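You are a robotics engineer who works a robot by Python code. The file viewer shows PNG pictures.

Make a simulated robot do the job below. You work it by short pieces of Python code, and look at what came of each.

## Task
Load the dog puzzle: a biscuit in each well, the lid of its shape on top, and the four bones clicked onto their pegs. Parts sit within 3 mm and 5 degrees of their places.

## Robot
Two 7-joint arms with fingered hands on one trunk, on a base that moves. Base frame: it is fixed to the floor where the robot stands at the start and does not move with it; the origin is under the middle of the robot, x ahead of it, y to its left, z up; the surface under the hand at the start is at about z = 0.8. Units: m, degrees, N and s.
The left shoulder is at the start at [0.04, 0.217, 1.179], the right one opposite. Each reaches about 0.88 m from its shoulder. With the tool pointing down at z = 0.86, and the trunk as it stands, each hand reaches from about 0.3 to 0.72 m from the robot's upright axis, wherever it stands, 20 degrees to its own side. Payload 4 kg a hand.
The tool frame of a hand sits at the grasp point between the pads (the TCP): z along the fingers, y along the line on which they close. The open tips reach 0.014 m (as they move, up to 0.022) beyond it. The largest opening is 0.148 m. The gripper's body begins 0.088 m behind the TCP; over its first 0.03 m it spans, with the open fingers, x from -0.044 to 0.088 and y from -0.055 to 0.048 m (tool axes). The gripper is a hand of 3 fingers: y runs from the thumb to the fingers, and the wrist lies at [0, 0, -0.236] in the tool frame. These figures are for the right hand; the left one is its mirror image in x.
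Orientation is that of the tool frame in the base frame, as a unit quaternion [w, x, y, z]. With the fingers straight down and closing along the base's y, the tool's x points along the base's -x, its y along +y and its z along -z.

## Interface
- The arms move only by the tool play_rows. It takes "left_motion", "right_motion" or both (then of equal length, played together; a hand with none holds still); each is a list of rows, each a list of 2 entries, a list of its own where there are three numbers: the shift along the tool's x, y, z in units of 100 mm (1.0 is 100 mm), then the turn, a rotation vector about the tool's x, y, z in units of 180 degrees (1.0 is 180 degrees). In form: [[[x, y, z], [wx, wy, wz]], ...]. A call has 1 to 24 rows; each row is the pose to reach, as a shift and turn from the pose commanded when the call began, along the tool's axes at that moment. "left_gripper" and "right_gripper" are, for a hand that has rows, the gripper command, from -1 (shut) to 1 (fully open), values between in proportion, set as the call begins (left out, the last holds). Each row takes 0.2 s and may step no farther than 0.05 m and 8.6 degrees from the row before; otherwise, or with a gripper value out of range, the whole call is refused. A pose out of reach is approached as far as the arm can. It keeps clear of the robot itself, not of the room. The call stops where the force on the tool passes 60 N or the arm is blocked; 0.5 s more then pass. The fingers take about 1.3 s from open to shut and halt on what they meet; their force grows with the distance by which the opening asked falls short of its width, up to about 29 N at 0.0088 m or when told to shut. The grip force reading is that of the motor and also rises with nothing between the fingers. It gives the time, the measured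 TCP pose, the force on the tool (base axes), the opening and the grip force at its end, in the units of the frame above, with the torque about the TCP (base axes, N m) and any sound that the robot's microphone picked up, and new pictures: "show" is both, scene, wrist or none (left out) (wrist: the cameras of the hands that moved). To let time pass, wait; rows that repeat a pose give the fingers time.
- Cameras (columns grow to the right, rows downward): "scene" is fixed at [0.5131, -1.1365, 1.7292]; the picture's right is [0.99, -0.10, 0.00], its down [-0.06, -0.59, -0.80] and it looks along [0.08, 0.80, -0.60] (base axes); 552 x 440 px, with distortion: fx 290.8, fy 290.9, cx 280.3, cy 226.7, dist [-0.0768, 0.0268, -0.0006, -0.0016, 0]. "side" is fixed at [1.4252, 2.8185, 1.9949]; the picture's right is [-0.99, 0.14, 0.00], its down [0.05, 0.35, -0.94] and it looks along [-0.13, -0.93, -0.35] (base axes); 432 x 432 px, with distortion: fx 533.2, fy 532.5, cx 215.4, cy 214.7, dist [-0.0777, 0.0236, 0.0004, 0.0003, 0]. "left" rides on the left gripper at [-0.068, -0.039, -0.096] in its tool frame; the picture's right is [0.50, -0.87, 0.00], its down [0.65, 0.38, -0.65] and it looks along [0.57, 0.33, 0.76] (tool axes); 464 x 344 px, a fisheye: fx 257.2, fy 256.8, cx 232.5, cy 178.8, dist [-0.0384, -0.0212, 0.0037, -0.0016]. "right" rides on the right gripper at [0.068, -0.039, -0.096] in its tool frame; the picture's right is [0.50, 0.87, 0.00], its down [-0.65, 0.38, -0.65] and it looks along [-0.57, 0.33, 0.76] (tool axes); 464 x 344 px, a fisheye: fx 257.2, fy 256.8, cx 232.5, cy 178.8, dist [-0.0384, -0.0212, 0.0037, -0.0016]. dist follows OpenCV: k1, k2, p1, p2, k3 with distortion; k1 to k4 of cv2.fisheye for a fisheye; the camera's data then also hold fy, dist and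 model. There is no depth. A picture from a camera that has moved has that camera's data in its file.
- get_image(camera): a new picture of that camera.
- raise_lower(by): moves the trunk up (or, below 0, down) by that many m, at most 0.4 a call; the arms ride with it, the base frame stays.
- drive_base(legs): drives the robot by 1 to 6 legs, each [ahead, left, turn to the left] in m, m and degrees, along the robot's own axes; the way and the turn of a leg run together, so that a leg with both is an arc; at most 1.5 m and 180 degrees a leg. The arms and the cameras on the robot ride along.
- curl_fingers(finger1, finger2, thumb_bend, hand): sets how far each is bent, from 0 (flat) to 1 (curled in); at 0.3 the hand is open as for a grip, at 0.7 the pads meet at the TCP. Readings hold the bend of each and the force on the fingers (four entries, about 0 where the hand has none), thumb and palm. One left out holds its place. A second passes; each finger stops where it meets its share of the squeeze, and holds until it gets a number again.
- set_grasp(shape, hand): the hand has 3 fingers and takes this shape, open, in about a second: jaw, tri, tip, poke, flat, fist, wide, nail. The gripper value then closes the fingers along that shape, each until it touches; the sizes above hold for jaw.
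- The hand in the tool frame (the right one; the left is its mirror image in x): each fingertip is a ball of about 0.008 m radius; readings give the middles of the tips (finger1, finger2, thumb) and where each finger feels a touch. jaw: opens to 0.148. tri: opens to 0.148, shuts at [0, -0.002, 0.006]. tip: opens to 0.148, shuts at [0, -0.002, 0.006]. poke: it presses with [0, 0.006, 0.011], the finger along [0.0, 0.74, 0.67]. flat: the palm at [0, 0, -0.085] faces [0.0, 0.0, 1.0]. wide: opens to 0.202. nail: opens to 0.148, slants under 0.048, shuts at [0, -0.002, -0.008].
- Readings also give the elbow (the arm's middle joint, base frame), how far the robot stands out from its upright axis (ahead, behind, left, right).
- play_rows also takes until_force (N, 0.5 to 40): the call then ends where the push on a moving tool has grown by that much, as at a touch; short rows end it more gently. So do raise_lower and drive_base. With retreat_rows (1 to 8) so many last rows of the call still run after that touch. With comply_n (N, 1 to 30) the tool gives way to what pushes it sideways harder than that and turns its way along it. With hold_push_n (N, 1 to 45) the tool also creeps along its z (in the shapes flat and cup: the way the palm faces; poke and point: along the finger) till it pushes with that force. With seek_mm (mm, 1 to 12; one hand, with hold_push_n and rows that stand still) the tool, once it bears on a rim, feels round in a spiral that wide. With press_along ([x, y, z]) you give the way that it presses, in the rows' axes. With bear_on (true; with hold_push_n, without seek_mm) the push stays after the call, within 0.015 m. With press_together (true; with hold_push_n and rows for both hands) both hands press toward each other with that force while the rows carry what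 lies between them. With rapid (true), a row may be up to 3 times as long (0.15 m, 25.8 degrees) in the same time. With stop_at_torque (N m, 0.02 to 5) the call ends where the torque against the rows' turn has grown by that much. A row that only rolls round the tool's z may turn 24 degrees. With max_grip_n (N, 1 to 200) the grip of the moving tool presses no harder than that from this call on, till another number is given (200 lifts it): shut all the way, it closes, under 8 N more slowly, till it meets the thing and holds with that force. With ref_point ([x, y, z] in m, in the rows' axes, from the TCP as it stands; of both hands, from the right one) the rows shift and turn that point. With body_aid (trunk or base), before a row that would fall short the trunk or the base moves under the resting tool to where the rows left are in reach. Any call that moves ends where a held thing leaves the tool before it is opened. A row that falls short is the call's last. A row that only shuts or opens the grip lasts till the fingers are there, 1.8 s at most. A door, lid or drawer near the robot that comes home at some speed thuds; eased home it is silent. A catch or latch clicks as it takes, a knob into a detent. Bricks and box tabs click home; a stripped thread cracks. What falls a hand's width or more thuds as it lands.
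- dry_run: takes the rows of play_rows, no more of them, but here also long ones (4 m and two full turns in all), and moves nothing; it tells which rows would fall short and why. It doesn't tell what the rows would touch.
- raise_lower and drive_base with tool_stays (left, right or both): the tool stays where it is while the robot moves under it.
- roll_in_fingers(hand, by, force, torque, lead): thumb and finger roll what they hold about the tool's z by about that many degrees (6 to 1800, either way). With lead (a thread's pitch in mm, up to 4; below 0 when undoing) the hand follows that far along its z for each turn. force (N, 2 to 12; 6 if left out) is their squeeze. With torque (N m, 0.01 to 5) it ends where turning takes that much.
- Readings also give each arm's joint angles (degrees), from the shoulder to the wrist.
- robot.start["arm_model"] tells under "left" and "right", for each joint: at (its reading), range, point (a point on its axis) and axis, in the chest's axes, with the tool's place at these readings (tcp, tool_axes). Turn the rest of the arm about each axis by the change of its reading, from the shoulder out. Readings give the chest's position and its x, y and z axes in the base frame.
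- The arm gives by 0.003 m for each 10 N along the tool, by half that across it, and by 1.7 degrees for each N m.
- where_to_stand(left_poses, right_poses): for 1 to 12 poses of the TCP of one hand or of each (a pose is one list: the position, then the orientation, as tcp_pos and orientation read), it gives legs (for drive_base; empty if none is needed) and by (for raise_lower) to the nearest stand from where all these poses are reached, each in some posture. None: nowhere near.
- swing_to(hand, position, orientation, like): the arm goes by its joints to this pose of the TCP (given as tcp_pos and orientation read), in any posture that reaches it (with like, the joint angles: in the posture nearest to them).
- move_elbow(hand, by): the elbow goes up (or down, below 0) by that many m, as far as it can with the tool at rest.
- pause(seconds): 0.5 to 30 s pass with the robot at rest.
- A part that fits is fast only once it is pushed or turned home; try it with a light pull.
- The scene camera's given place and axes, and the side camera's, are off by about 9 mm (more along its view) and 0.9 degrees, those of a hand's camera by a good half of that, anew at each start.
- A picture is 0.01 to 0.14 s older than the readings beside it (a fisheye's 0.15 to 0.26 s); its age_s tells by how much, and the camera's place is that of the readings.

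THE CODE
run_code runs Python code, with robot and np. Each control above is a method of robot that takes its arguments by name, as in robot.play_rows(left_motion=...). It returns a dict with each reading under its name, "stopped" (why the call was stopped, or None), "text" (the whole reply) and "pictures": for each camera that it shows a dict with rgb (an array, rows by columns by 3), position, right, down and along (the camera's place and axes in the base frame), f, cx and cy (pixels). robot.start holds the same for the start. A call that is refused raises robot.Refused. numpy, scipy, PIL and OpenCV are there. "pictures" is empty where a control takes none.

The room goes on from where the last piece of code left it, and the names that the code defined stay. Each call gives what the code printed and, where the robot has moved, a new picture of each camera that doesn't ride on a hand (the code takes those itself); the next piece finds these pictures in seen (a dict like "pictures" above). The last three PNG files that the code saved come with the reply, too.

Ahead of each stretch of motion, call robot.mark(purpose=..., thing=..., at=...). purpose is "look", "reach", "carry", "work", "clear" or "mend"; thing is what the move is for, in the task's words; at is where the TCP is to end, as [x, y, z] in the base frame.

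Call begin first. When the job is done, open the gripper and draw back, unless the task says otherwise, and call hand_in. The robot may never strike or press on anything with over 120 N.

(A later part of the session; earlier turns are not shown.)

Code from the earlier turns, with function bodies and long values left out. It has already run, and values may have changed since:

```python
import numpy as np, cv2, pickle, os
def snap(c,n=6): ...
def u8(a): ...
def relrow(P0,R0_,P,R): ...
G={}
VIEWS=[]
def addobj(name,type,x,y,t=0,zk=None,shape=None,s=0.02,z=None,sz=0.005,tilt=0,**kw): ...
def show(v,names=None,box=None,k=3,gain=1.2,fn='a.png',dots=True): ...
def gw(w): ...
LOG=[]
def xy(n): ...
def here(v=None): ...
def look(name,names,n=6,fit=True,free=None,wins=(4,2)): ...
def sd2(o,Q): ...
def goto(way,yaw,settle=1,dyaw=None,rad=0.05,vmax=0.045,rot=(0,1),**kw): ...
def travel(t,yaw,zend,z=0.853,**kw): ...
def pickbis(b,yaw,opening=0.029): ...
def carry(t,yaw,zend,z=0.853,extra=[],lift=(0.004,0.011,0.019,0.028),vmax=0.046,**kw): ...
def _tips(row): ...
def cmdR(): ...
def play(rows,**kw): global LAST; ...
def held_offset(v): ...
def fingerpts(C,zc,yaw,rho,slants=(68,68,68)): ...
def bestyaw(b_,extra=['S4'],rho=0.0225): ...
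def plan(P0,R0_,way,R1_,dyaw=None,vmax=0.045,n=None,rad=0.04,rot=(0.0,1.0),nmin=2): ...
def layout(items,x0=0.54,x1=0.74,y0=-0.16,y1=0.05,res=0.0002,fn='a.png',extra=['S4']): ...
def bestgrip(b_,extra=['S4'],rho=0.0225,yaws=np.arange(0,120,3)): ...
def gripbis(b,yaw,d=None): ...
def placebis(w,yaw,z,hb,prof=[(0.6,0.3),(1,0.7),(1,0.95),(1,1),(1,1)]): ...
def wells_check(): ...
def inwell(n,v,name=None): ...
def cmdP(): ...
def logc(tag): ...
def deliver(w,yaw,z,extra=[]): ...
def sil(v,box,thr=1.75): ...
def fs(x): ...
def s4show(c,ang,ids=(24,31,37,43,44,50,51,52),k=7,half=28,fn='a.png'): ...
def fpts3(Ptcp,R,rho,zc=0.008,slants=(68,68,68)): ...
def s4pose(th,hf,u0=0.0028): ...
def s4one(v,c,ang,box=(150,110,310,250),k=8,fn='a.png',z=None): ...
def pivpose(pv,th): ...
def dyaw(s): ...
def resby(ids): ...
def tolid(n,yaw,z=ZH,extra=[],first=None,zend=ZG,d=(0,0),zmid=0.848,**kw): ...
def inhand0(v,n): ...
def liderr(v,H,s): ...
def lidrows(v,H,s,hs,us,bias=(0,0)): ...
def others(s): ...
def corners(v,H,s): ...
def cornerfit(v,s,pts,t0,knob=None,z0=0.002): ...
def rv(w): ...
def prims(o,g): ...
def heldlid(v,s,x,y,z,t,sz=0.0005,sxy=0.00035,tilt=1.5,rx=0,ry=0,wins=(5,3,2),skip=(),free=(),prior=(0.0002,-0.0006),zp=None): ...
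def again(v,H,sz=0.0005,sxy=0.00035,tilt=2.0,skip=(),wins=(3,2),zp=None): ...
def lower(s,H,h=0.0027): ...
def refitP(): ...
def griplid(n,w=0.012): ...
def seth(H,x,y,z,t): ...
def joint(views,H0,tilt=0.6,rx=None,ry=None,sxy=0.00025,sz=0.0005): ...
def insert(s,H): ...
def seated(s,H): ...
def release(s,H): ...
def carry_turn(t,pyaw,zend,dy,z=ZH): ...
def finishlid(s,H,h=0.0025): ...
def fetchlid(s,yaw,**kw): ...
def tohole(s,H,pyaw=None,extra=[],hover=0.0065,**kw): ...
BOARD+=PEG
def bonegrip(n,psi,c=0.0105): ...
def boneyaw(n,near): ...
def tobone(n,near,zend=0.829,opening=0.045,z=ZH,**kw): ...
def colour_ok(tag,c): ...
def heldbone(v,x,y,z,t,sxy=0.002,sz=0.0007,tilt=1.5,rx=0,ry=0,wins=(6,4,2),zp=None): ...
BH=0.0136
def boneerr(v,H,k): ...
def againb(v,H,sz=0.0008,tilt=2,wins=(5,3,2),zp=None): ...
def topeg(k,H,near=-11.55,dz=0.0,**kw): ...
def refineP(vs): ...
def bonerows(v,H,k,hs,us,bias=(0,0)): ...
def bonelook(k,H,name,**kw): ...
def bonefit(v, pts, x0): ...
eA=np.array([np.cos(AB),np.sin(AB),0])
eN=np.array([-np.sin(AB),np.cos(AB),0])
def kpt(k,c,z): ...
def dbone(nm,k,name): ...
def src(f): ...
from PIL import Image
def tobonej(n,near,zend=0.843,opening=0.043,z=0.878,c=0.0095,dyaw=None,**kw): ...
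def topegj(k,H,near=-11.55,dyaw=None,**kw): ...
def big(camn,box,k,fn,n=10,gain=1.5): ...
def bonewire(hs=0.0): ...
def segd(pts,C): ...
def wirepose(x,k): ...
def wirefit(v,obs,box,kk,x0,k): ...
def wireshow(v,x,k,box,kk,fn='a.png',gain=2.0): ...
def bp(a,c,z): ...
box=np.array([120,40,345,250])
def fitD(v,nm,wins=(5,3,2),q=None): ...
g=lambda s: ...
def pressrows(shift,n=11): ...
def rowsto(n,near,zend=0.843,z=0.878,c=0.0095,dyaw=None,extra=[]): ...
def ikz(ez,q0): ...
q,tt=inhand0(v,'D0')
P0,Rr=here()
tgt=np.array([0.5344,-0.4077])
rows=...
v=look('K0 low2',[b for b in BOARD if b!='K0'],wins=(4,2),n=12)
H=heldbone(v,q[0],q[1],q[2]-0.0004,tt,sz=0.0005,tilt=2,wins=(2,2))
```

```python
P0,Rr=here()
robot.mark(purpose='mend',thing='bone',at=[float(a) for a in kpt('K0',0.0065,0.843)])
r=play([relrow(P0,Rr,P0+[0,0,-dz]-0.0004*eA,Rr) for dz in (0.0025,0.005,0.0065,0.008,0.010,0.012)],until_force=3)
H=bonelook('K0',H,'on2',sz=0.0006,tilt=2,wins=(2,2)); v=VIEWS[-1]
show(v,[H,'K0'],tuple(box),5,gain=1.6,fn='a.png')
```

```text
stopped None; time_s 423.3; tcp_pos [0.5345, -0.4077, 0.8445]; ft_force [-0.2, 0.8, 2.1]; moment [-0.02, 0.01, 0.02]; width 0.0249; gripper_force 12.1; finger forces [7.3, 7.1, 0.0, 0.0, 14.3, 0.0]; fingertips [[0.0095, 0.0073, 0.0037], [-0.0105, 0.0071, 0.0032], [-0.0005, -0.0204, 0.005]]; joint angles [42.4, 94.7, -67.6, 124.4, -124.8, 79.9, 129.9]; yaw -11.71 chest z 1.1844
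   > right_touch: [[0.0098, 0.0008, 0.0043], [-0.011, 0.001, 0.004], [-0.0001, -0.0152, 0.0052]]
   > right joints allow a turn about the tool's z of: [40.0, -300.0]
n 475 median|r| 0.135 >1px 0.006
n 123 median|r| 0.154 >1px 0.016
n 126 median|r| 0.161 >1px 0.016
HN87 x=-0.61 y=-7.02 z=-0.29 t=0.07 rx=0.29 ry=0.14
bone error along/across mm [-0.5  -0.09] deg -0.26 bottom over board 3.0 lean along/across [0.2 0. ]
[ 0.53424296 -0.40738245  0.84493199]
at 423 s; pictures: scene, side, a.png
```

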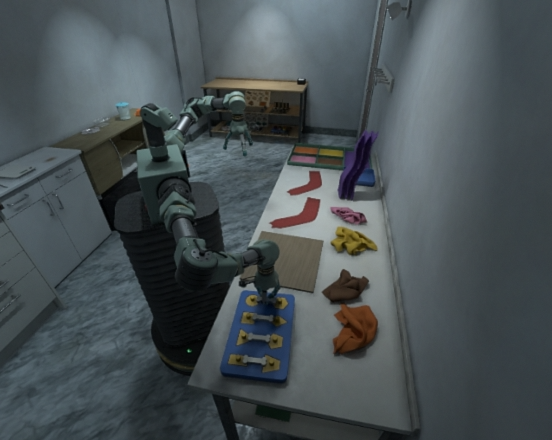

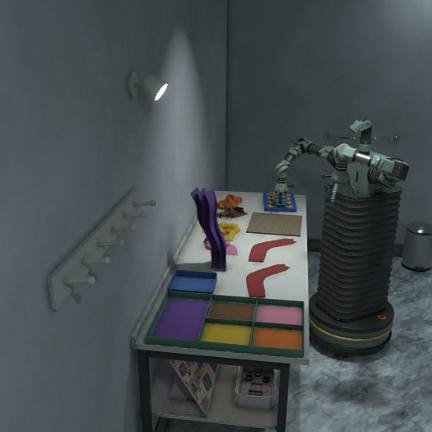

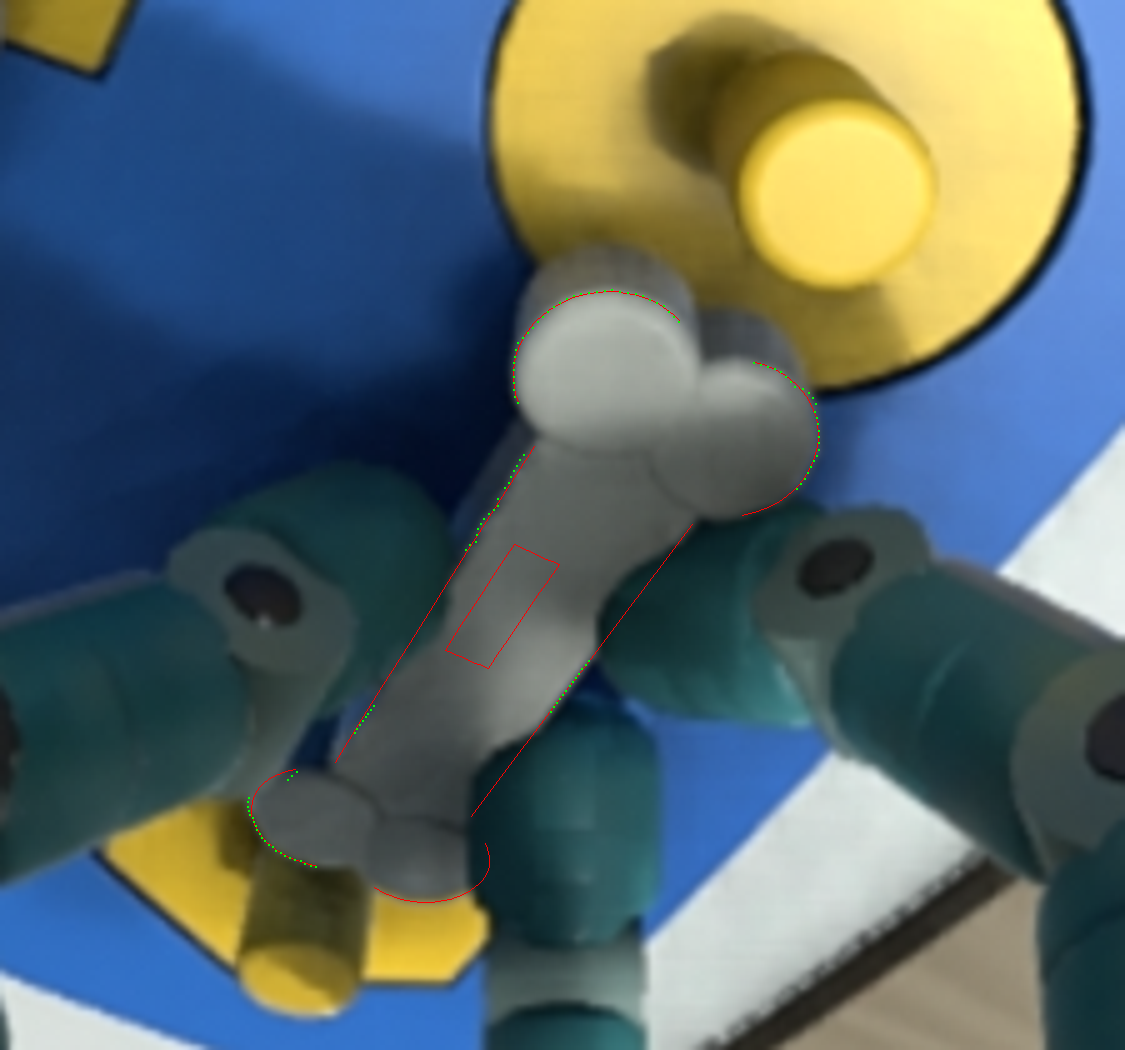

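```python
P0,Rr=here()
robot.mark(purpose='work',thing='bone',at=[float(P0[0]),float(P0[1]),0.8425])
r=play([relrow(P0,Rr,P0+[0,0,-0.001*i]+0.0003*eA+0.0002*eN,Rr) for i in range(1,13)],until_force=13)
v=dbone('D0','K0','press3') if False else look('K0 press3',[b for b in BOARD if b!='K0'],wins=(4,2),n=12)
addobj('D0','bone',*xy('K0'),-11.55,None,s=0.002,z=G['z_board']+BH+0.001,sz=0.002,tilt=2)
fitD(v,'D0',wins=(3,2)); boneerr(v,'D0','K0')
show(v,['D0','K0'],tuple(box),5,gain=1.6,fn='a.png')
```

```text
stopped stopped in row 10 (right hand): the force on the tool changed by as much as was asked; the commanded pose now lies on the row's line, as far along as the tool got; time_s 425.7; tcp_pos [0.535, -0.4077, 0.8427]; ft_force [-0.8, 0.0, 4.3]; moment [-0.04, 0.04, -0.02]; width 0.0252; gripper_force 12.6; finger forces [7.4, 7.0, 0.1, 0.0, 14.9, 0.0]; fingertips [[0.0095, 0.0073, 0.0037], [-0.0105, 0.0071, 0.0032], [-0.0005, -0.0204, 0.005]]; joint angles [42.1, 94.4, -67.5, 124.3, -125.2, 80.0, 130.1]; yaw -11.82 chest z 1.1843
   > right_touch: [[0.0104, 0.0019, 0.0033], [-0.0114, 0.0009, 0.003], [0.0002, -0.0153, 0.005]]
   > right joints allow a turn about the tool's z of: [40.0, -300.0]
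   > heard: snap
   > stopped in row 10 (right hand): the force on the tool changed by as much as was asked; the commanded pose now lies on the row's line, as far along as the tool got
n 479 median|r| 0.113 >1px 0.017
n 124 median|r| 0.187 >1px 0.008
(array([-0.00053335, -0.00704016,  0.00053933]), np.float64(-0.04077568318913727)) tcp over board 14.3
bone error along/across mm [-0.15  0.04] deg -0.37 bottom over board 1.3 lean along/across [-0.3  0.7]
at 426 s; pictures: scene, side, a.png
```

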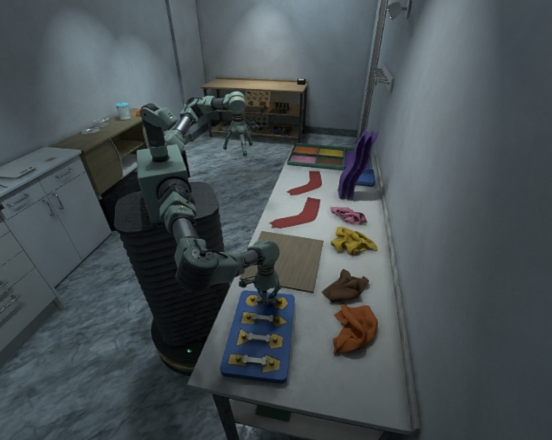

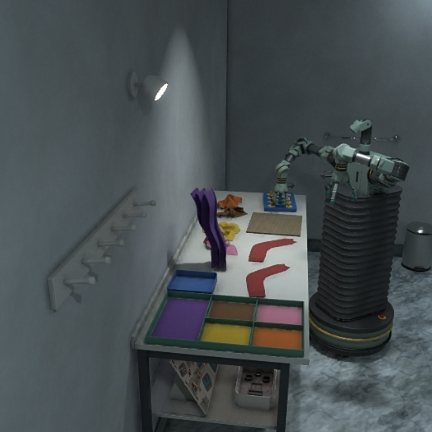

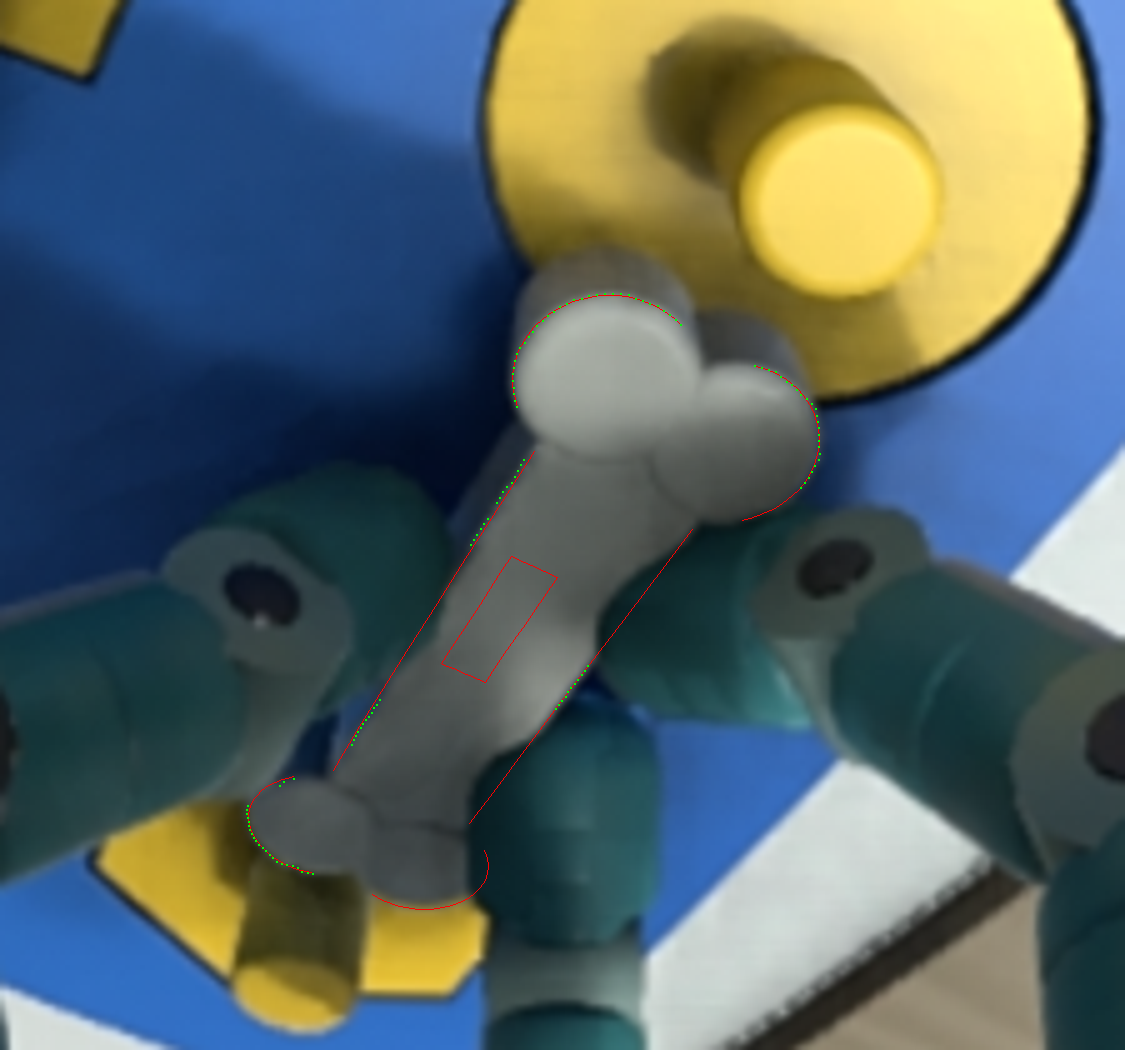

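```python
P0,Rr=here()
robot.mark(purpose='work',thing='bone',at=[float(a) for a in P0+[0,0,0.003]])
r=play([relrow(P0,Rr,P0+[0,0,z],Rr) for z in (0.0013,0.0026,0.0038,0.0038,0.0038)],until_force=6.5)
print(r.get('right_mean force'))
v=dbone('D0','K0','pull3')
```

```text
stopped None; time_s 426.9; tcp_pos [0.5342, -0.4074, 0.8444]; ft_force [-0.2, 0.6, -2.3]; moment [-0.01, -0.04, 0.0]; width 0.0242; gripper_force 12.1; finger forces [7.2, 6.6, 0.1, 0.0, 13.6, 0.1]; fingertips [[0.0095, 0.0073, 0.0037], [-0.0105, 0.0071, 0.0032], [-0.0005, -0.0204, 0.005]]; joint angles [42.2, 94.7, -67.4, 124.5, -124.9, 79.9, 130.0]; yaw -11.82 chest z 1.1843
   > left_mean force: [0.25, -0.03, 0.26]
   > right_mean force: [-0.43, 0.62, -2.62]
   > right_touch: [[0.0108, 0.0011, 0.0038], [-0.0108, 0.0017, 0.003], [0.0003, -0.0156, 0.0051]]
   > right joints allow a turn about the tool's z of: [40.0, -300.0]
[-0.43, 0.62, -2.62]
n 478 median|r| 0.134 >1px 0.015
[ 0.53437384 -0.40729076  0.84356634]
bone error along/across mm [-0.35 -0.08] deg -0.3 bottom over board 1.4 lean along/across [0. 1.]
at 427 s; pictures: scene, side, a.png
```

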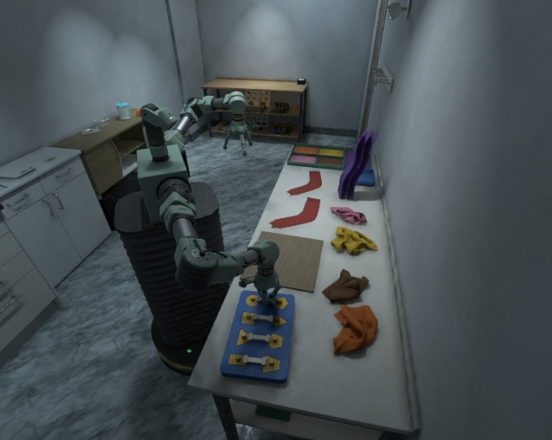

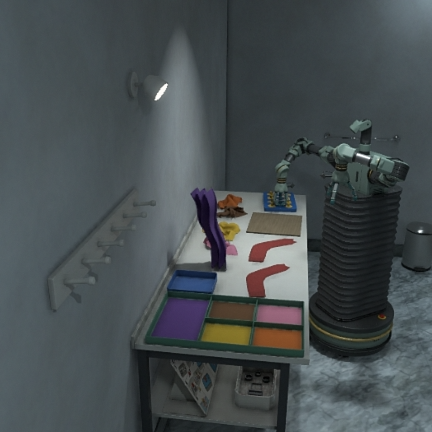

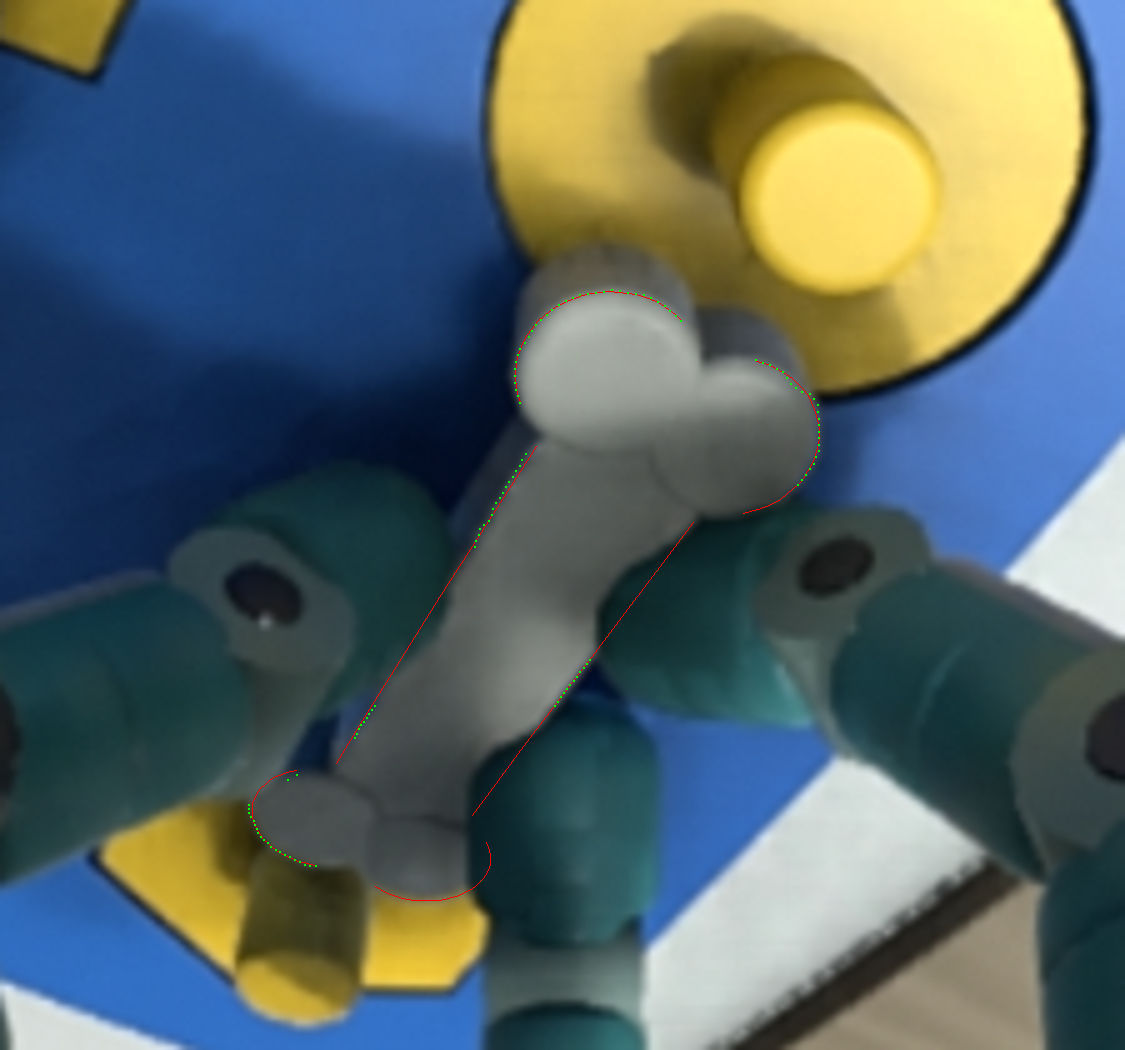

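```python
P0,Rr=here()
robot.mark(purpose='clear',thing='bone',at=[0.47,-0.50,1.0])
pre=[(0.0015,-0.0008),(0.003,0.002),(0.003,0.011),(0.003,0.026),(0.001,0.042)]
r=play([relrow(P0,Rr,P0+c*eN+[0,0,z],Rr) for c,z in pre],right_gripper=gw(0.045),max_grip_n=200)
v=look('K0 released',[b for b in BOARD if b not in('K0','K1','K2','K3')],wins=(4,2),n=12); print(here()[0])
for nm,k in (('D0','K0'),('D1','K1')):
    addobj(nm,'bone',*xy(k),-11.55,None,s=0.002,z=G['z_board']+BH,sz=0.002,tilt=2)
    fitD(v,nm,wins=(3,2)); boneerr(v,nm,k)
show(v,['D0','D1'],None,3,gain=1.3,fn='a.png')
```

```text
stopped None; time_s 428.4; tcp_pos [0.5354, -0.4079, 0.8857]; ft_force [-0.2, -0.8, -0.4]; moment [0.01, 0.0, -0.01]; width 0.0437; gripper_force 0.0; finger forces [0.0, 0.0, 0.0, 0.0, 0.1, 0.1]; fingertips [[0.0257, 0.0148, 0.0063], [-0.0266, 0.0146, 0.0058], [-0.0004, -0.0314, 0.006]]; joint angles [44.9, 97.3, -62.4, 126.5, -121.9, 87.0, 125.8]; yaw -11.82 chest z 1.1843
   > right joints allow a turn about the tool's z of: [40.0, -300.0]
n 487 median|r| 0.151 >1px 0.012
[ 0.53553637 -0.40696476  0.88533834]
n 174 median|r| 0.113 >1px 0.0
(array([-0.00129692, -0.00711026, -0.04256454]), np.float64(-0.05423438232088529)) tcp over board 57.2
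bone error along/across mm [0.05 0.04] deg -0.39 bottom over board 1.1 lean along/across [0.1 1.2]
n 202 median|r| 0.103 >1px 0.02
(array([-0.00083457, -0.08902176, -0.04315841]), np.float64(-0.7721224807280844)) tcp over board 57.2
bone error along/across mm [0.2  0.18] deg -1.1 bottom over board 0.8 lean along/across [-0.2  0.1]
at 428 s; pictures: scene, side, a.png
```

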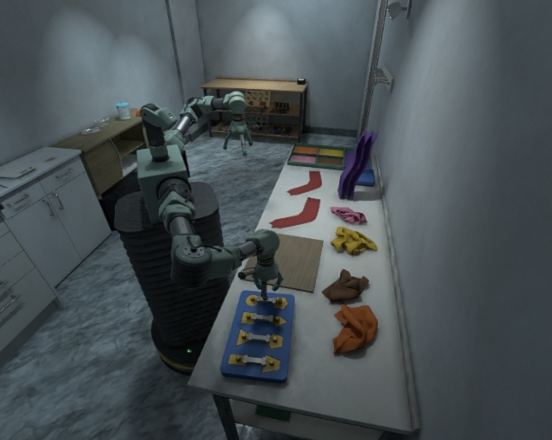

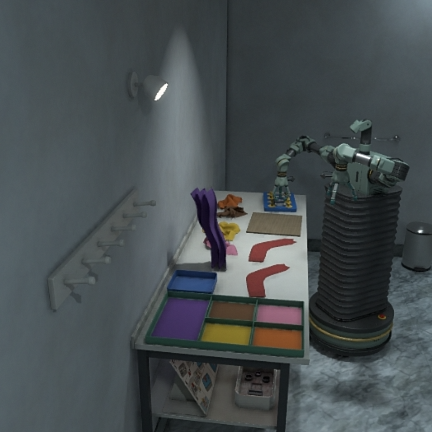

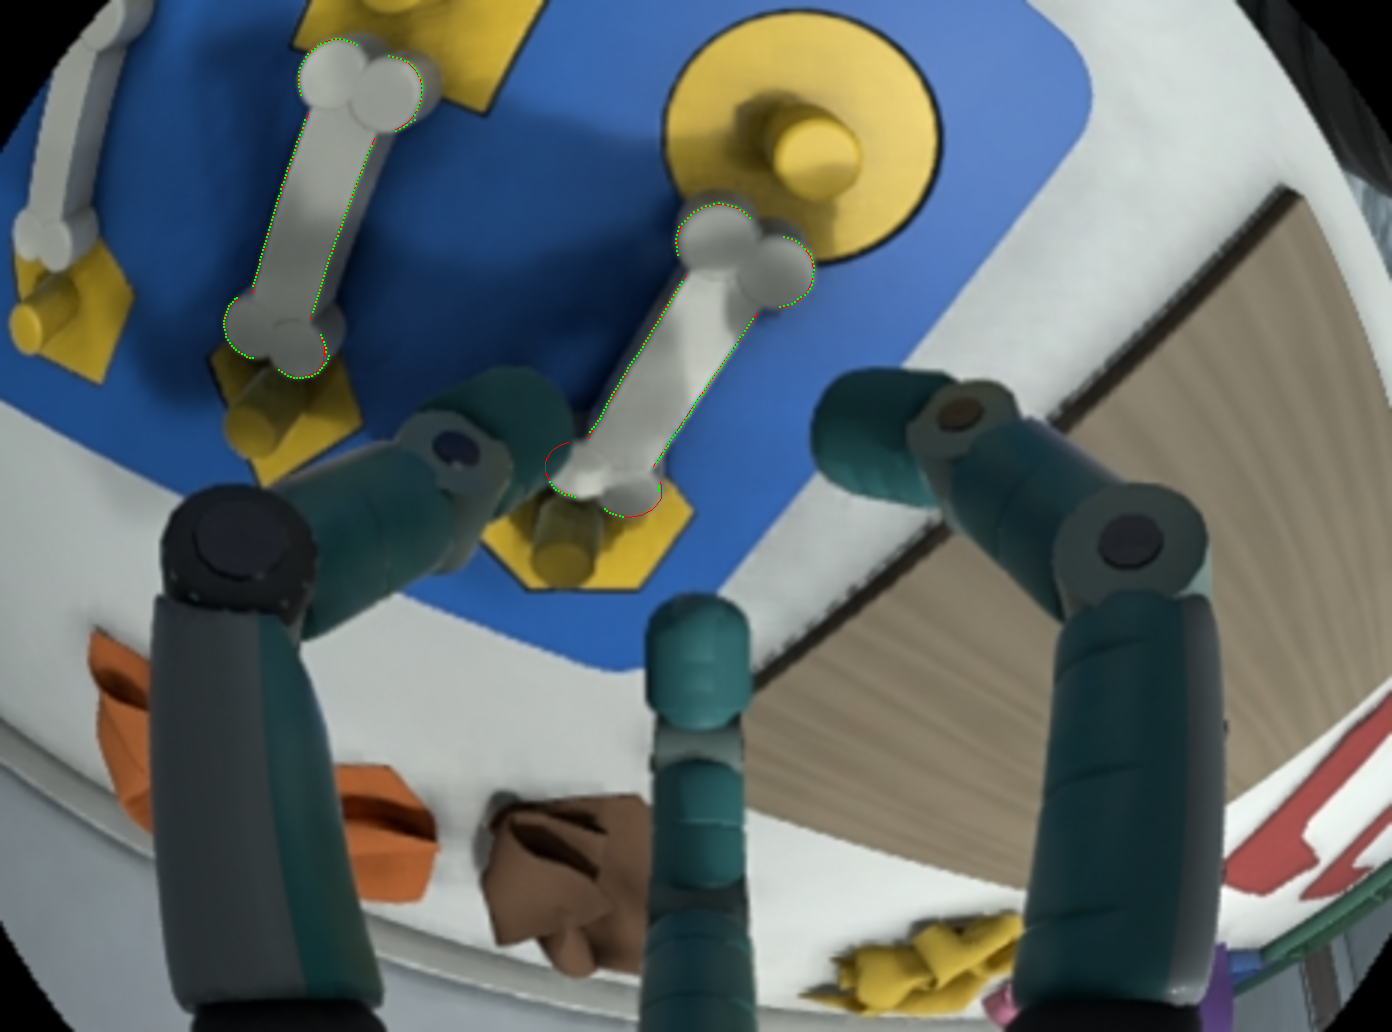

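```python
P0,Rr=here()
robot.mark(purpose='clear',thing='dog puzzle',at=[0.47,-0.54,1.01])
r=goto([[P0[0]-0.005,P0[1]-0.01,0.93],[0.47,-0.54,1.01]],-11.8,settle=0,rad=0.03,vmax=0.04,right_gripper=1.0)
LIDS=[b for b in BOARD if b.startswith('P')]
v=look('final',LIDS,wins=(5,3,2),n=16); print(here()[0])
for nm,k in (('D0','K0'),('D1','K1'),('D2','K2'),('D3','K3')):
    addobj(nm,'bone',*xy(k),-11.55,None,s=0.003,z=G['z_board']+BH+0.0005,sz=0.0015,tilt=2)
    fitD(v,nm,wins=(3,2)); boneerr(v,nm,k)
show(v,LIDS+['D0','D1','D2','D3'],None,3,gain=1.3,fn='a.png',dots=False)
show(v,[],None,3,gain=1.3,fn='b.png',dots=False)
ps=big('scene',(205,215,400,395),6,'c.png')
```

```text
stopped None; time_s 430.6; tcp_pos [0.4695, -0.5387, 1.0116]; ft_force [-0.1, -0.4, -0.1]; moment [0.02, 0.01, 0.03]; width 0.1467; gripper_force 0.1; finger forces [0.0, 0.0, 0.0, 0.0, 0.0, 0.0]; fingertips [[0.0702, 0.0407, 0.0052], [-0.0704, 0.0406, 0.0065], [-0.0004, -0.0827, 0.0058]]; joint angles [52.1, 124.2, -62.8, 118.1, -100.8, 90.2, 89.9]; yaw -11.71 chest z 1.1848
   > right joints allow a turn about the tool's z of: [80.0, -260.0]
n 660 median|r| 0.253 >1px 0.002
[ 0.47015668 -0.53721034  1.01019584]
n 89 median|r| 0.102 >1px 0.0
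(array([ 0.03660408,  0.13264975, -0.16924267]), np.float64(-0.02871010552490283)) tcp over board 182.1
bone error along/across mm [0.24 0.78] deg -0.19 bottom over board 0.3 lean along/across [ 0.5 -0.1]
n 105 median|r| 0.08 >1px 0.0
(array([ 0.03689618,  0.05067304, -0.16918352]), np.float64(-0.7558623931582193)) tcp over board 182.1
bone error along/across mm [0.47 0.6 ] deg -0.92 bottom over board -0.3 lean along/across [ 0.2 -0.2]
n 112 median|r| 0.112 >1px 0.0
(array([ 0.03648811, -0.0315209 , -0.16734648]), np.float64(0.1996580777363235)) tcp over board 182.1
bone error along/across mm [-0.28 -0.2 ] deg 0.03 bottom over board 0.9 lean along/across [0.6 0.4]
n 105 median|r| 0.101 >1px 0.0
(array([ 0.03676427, -0.11322574, -0.16706249]), np.float64(0.4482485380805947)) tcp over board 182.1
bone error along/across mm [-0.32 -0.23] deg 0.28 bottom over board 0.6 lean along/across [0.8 0.2]
at 431 s; pictures: scene, side, a.png, b.png, c.png
```

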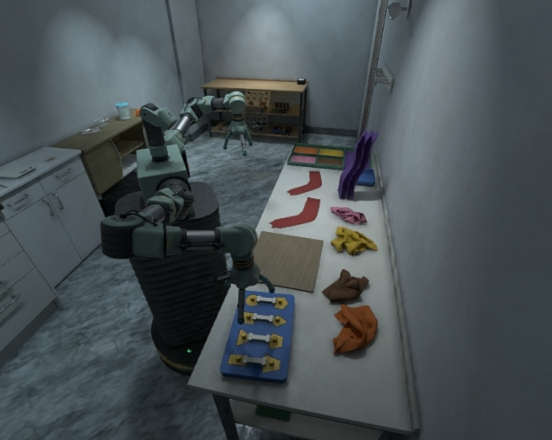

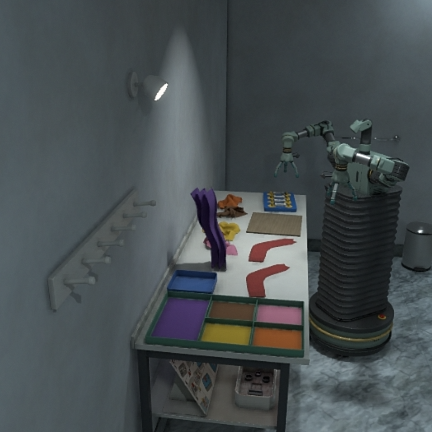

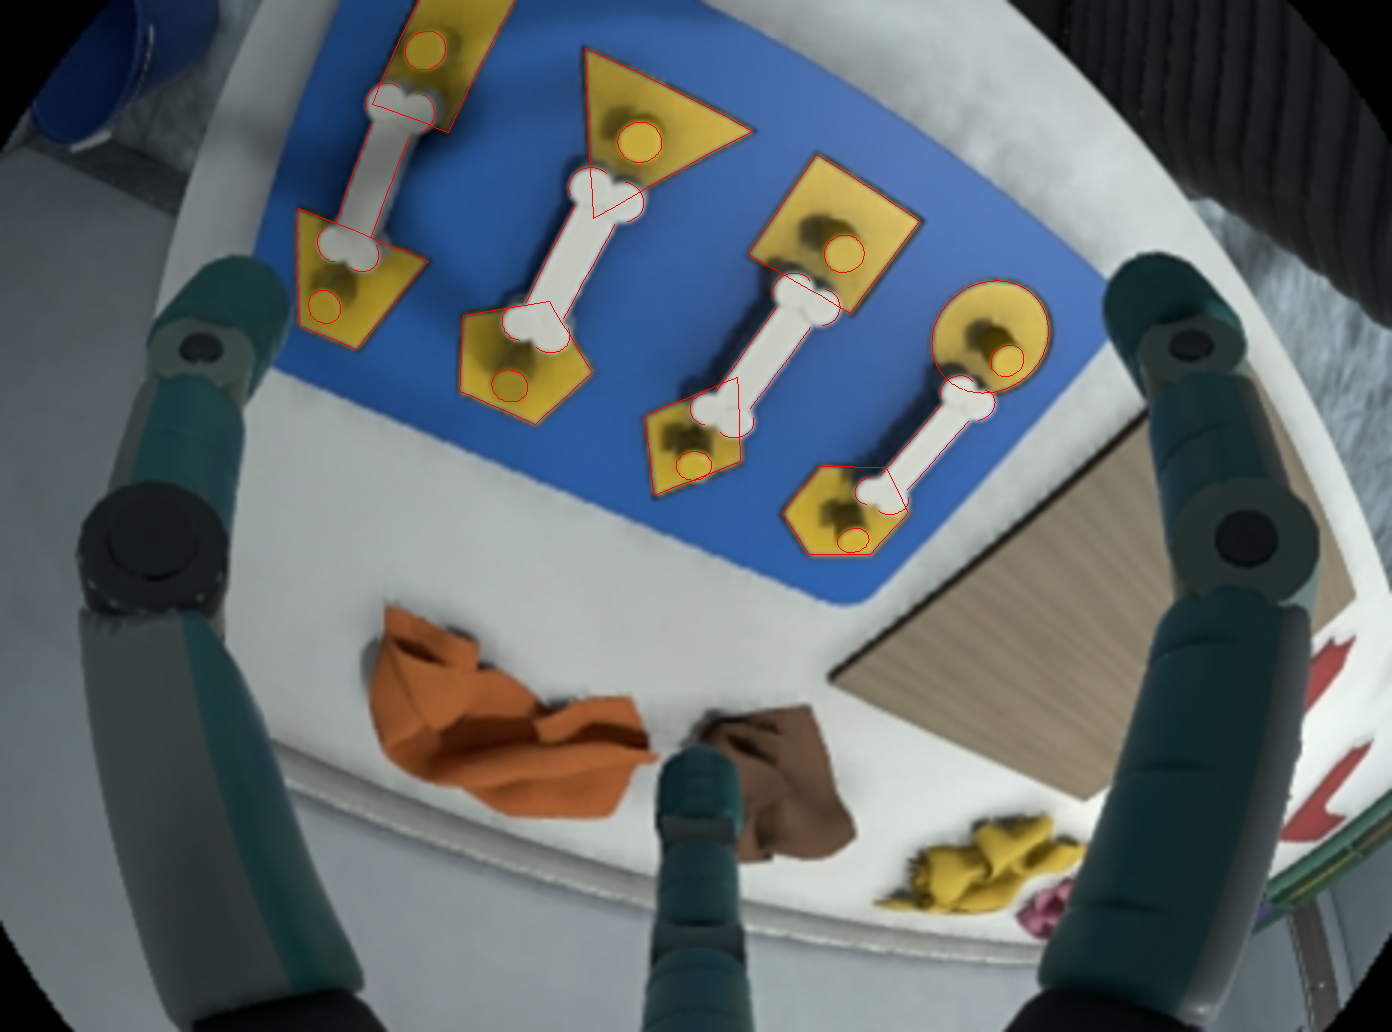

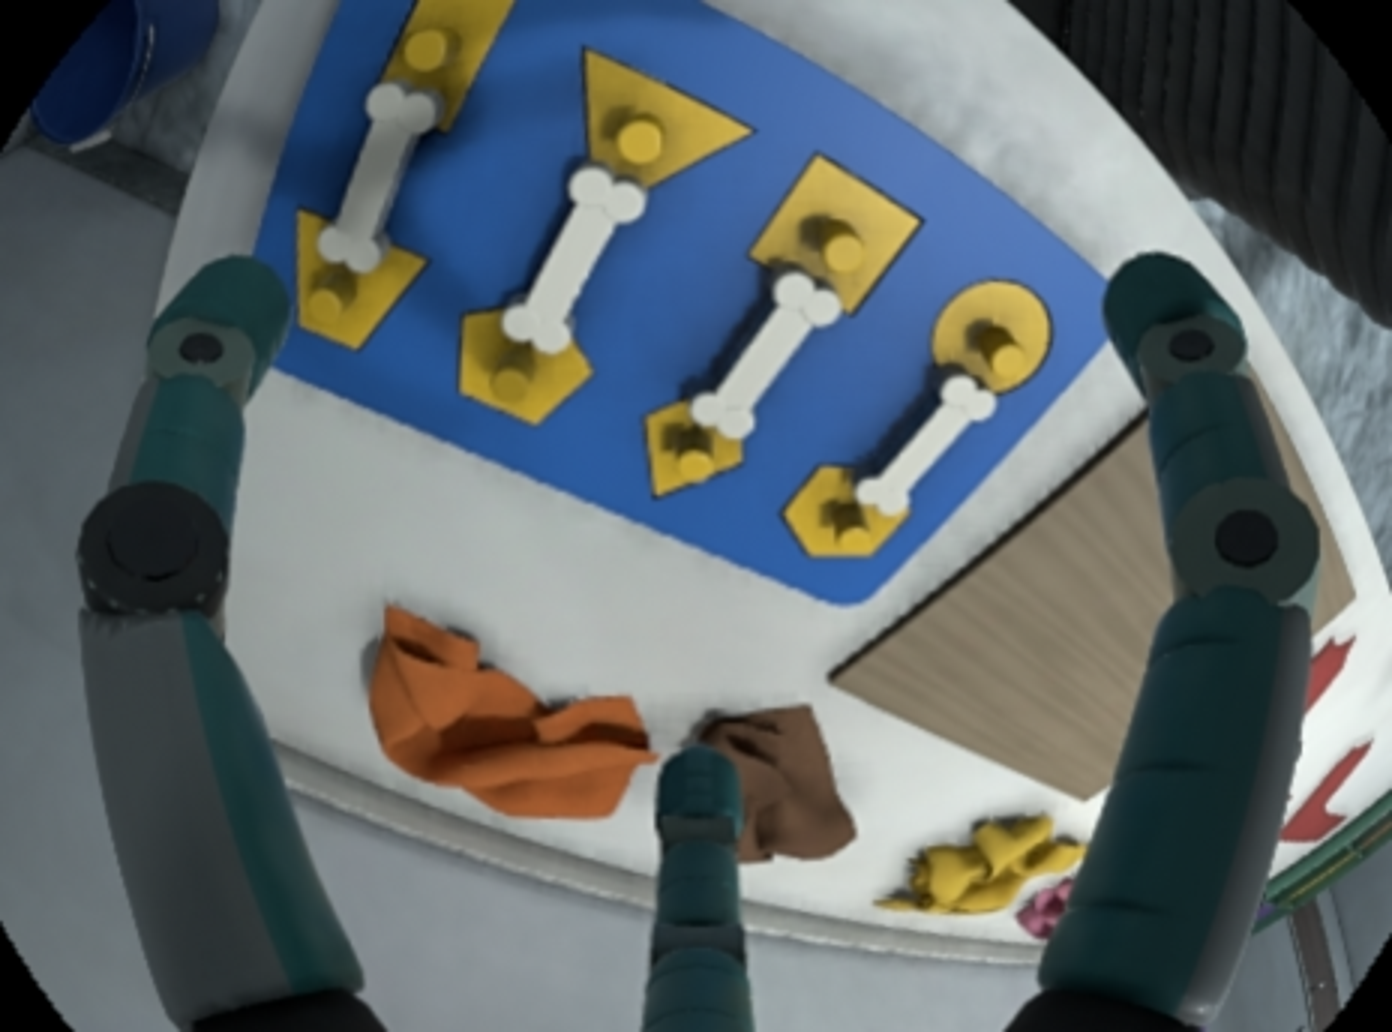

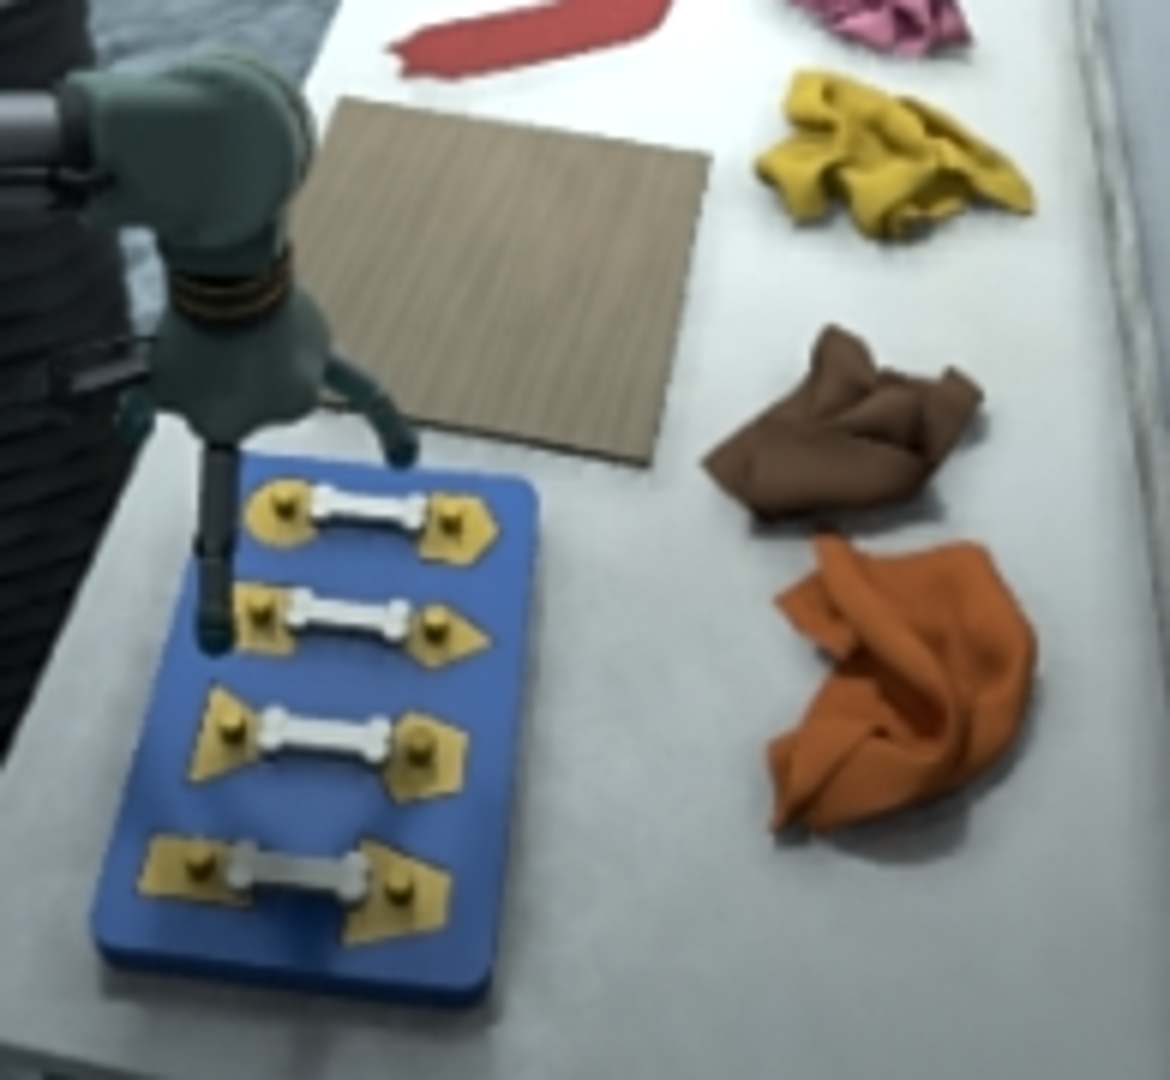

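```python
for r_ in LOG:
    hs=[l for l in r_['text'].split('\n') if l.startswith('heard')]
    if hs: print(r_['time_s'],r_['right_tcp_pos'],hs)
st=robot.start['pictures']; print(st.keys())
a=np.array(st['scene']['rgb']); b=u8(snap('scene',6)['rgb'])
bx=(170,130,420,410)
im=Image.new('RGB',(1500,840))
for i,x_ in enumerate((a,b)): im.paste(Image.fromarray(u8(x_*1.3)).crop(bx).resize((750,840),Image.BICUBIC),(750*i,0))
im.save('a.png')
```

```text
331.3 [0.482, -0.654, 0.8583] ['heard: snap']
366.9 [0.5023, -0.5713, 0.843] ['heard: snap']
390.2 [0.5176, -0.4887, 0.8424] ['heard: snap']
416.0 [0.5339, -0.4082, 0.8429] ['heard: snap']
419.5 [0.5347, -0.4083, 0.8469] ['heard: pop']
425.7 [0.535, -0.4077, 0.8427] ['heard: snap']
dict_keys(['scene', 'right', 'left', 'side'])
at 431 s; pictures: a.png
```

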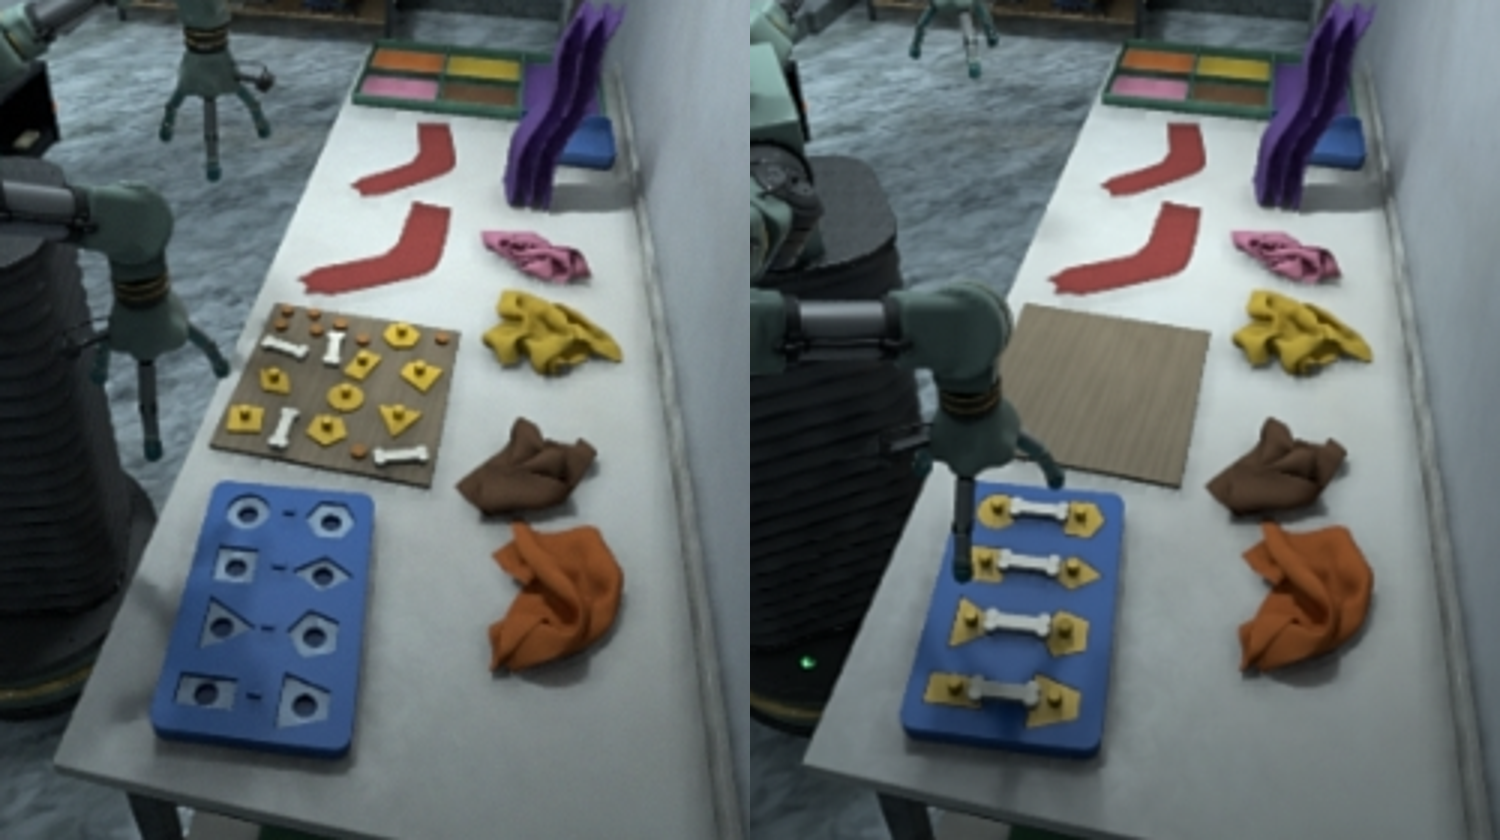

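Request:
hand_in()

```text
Handed in.
```

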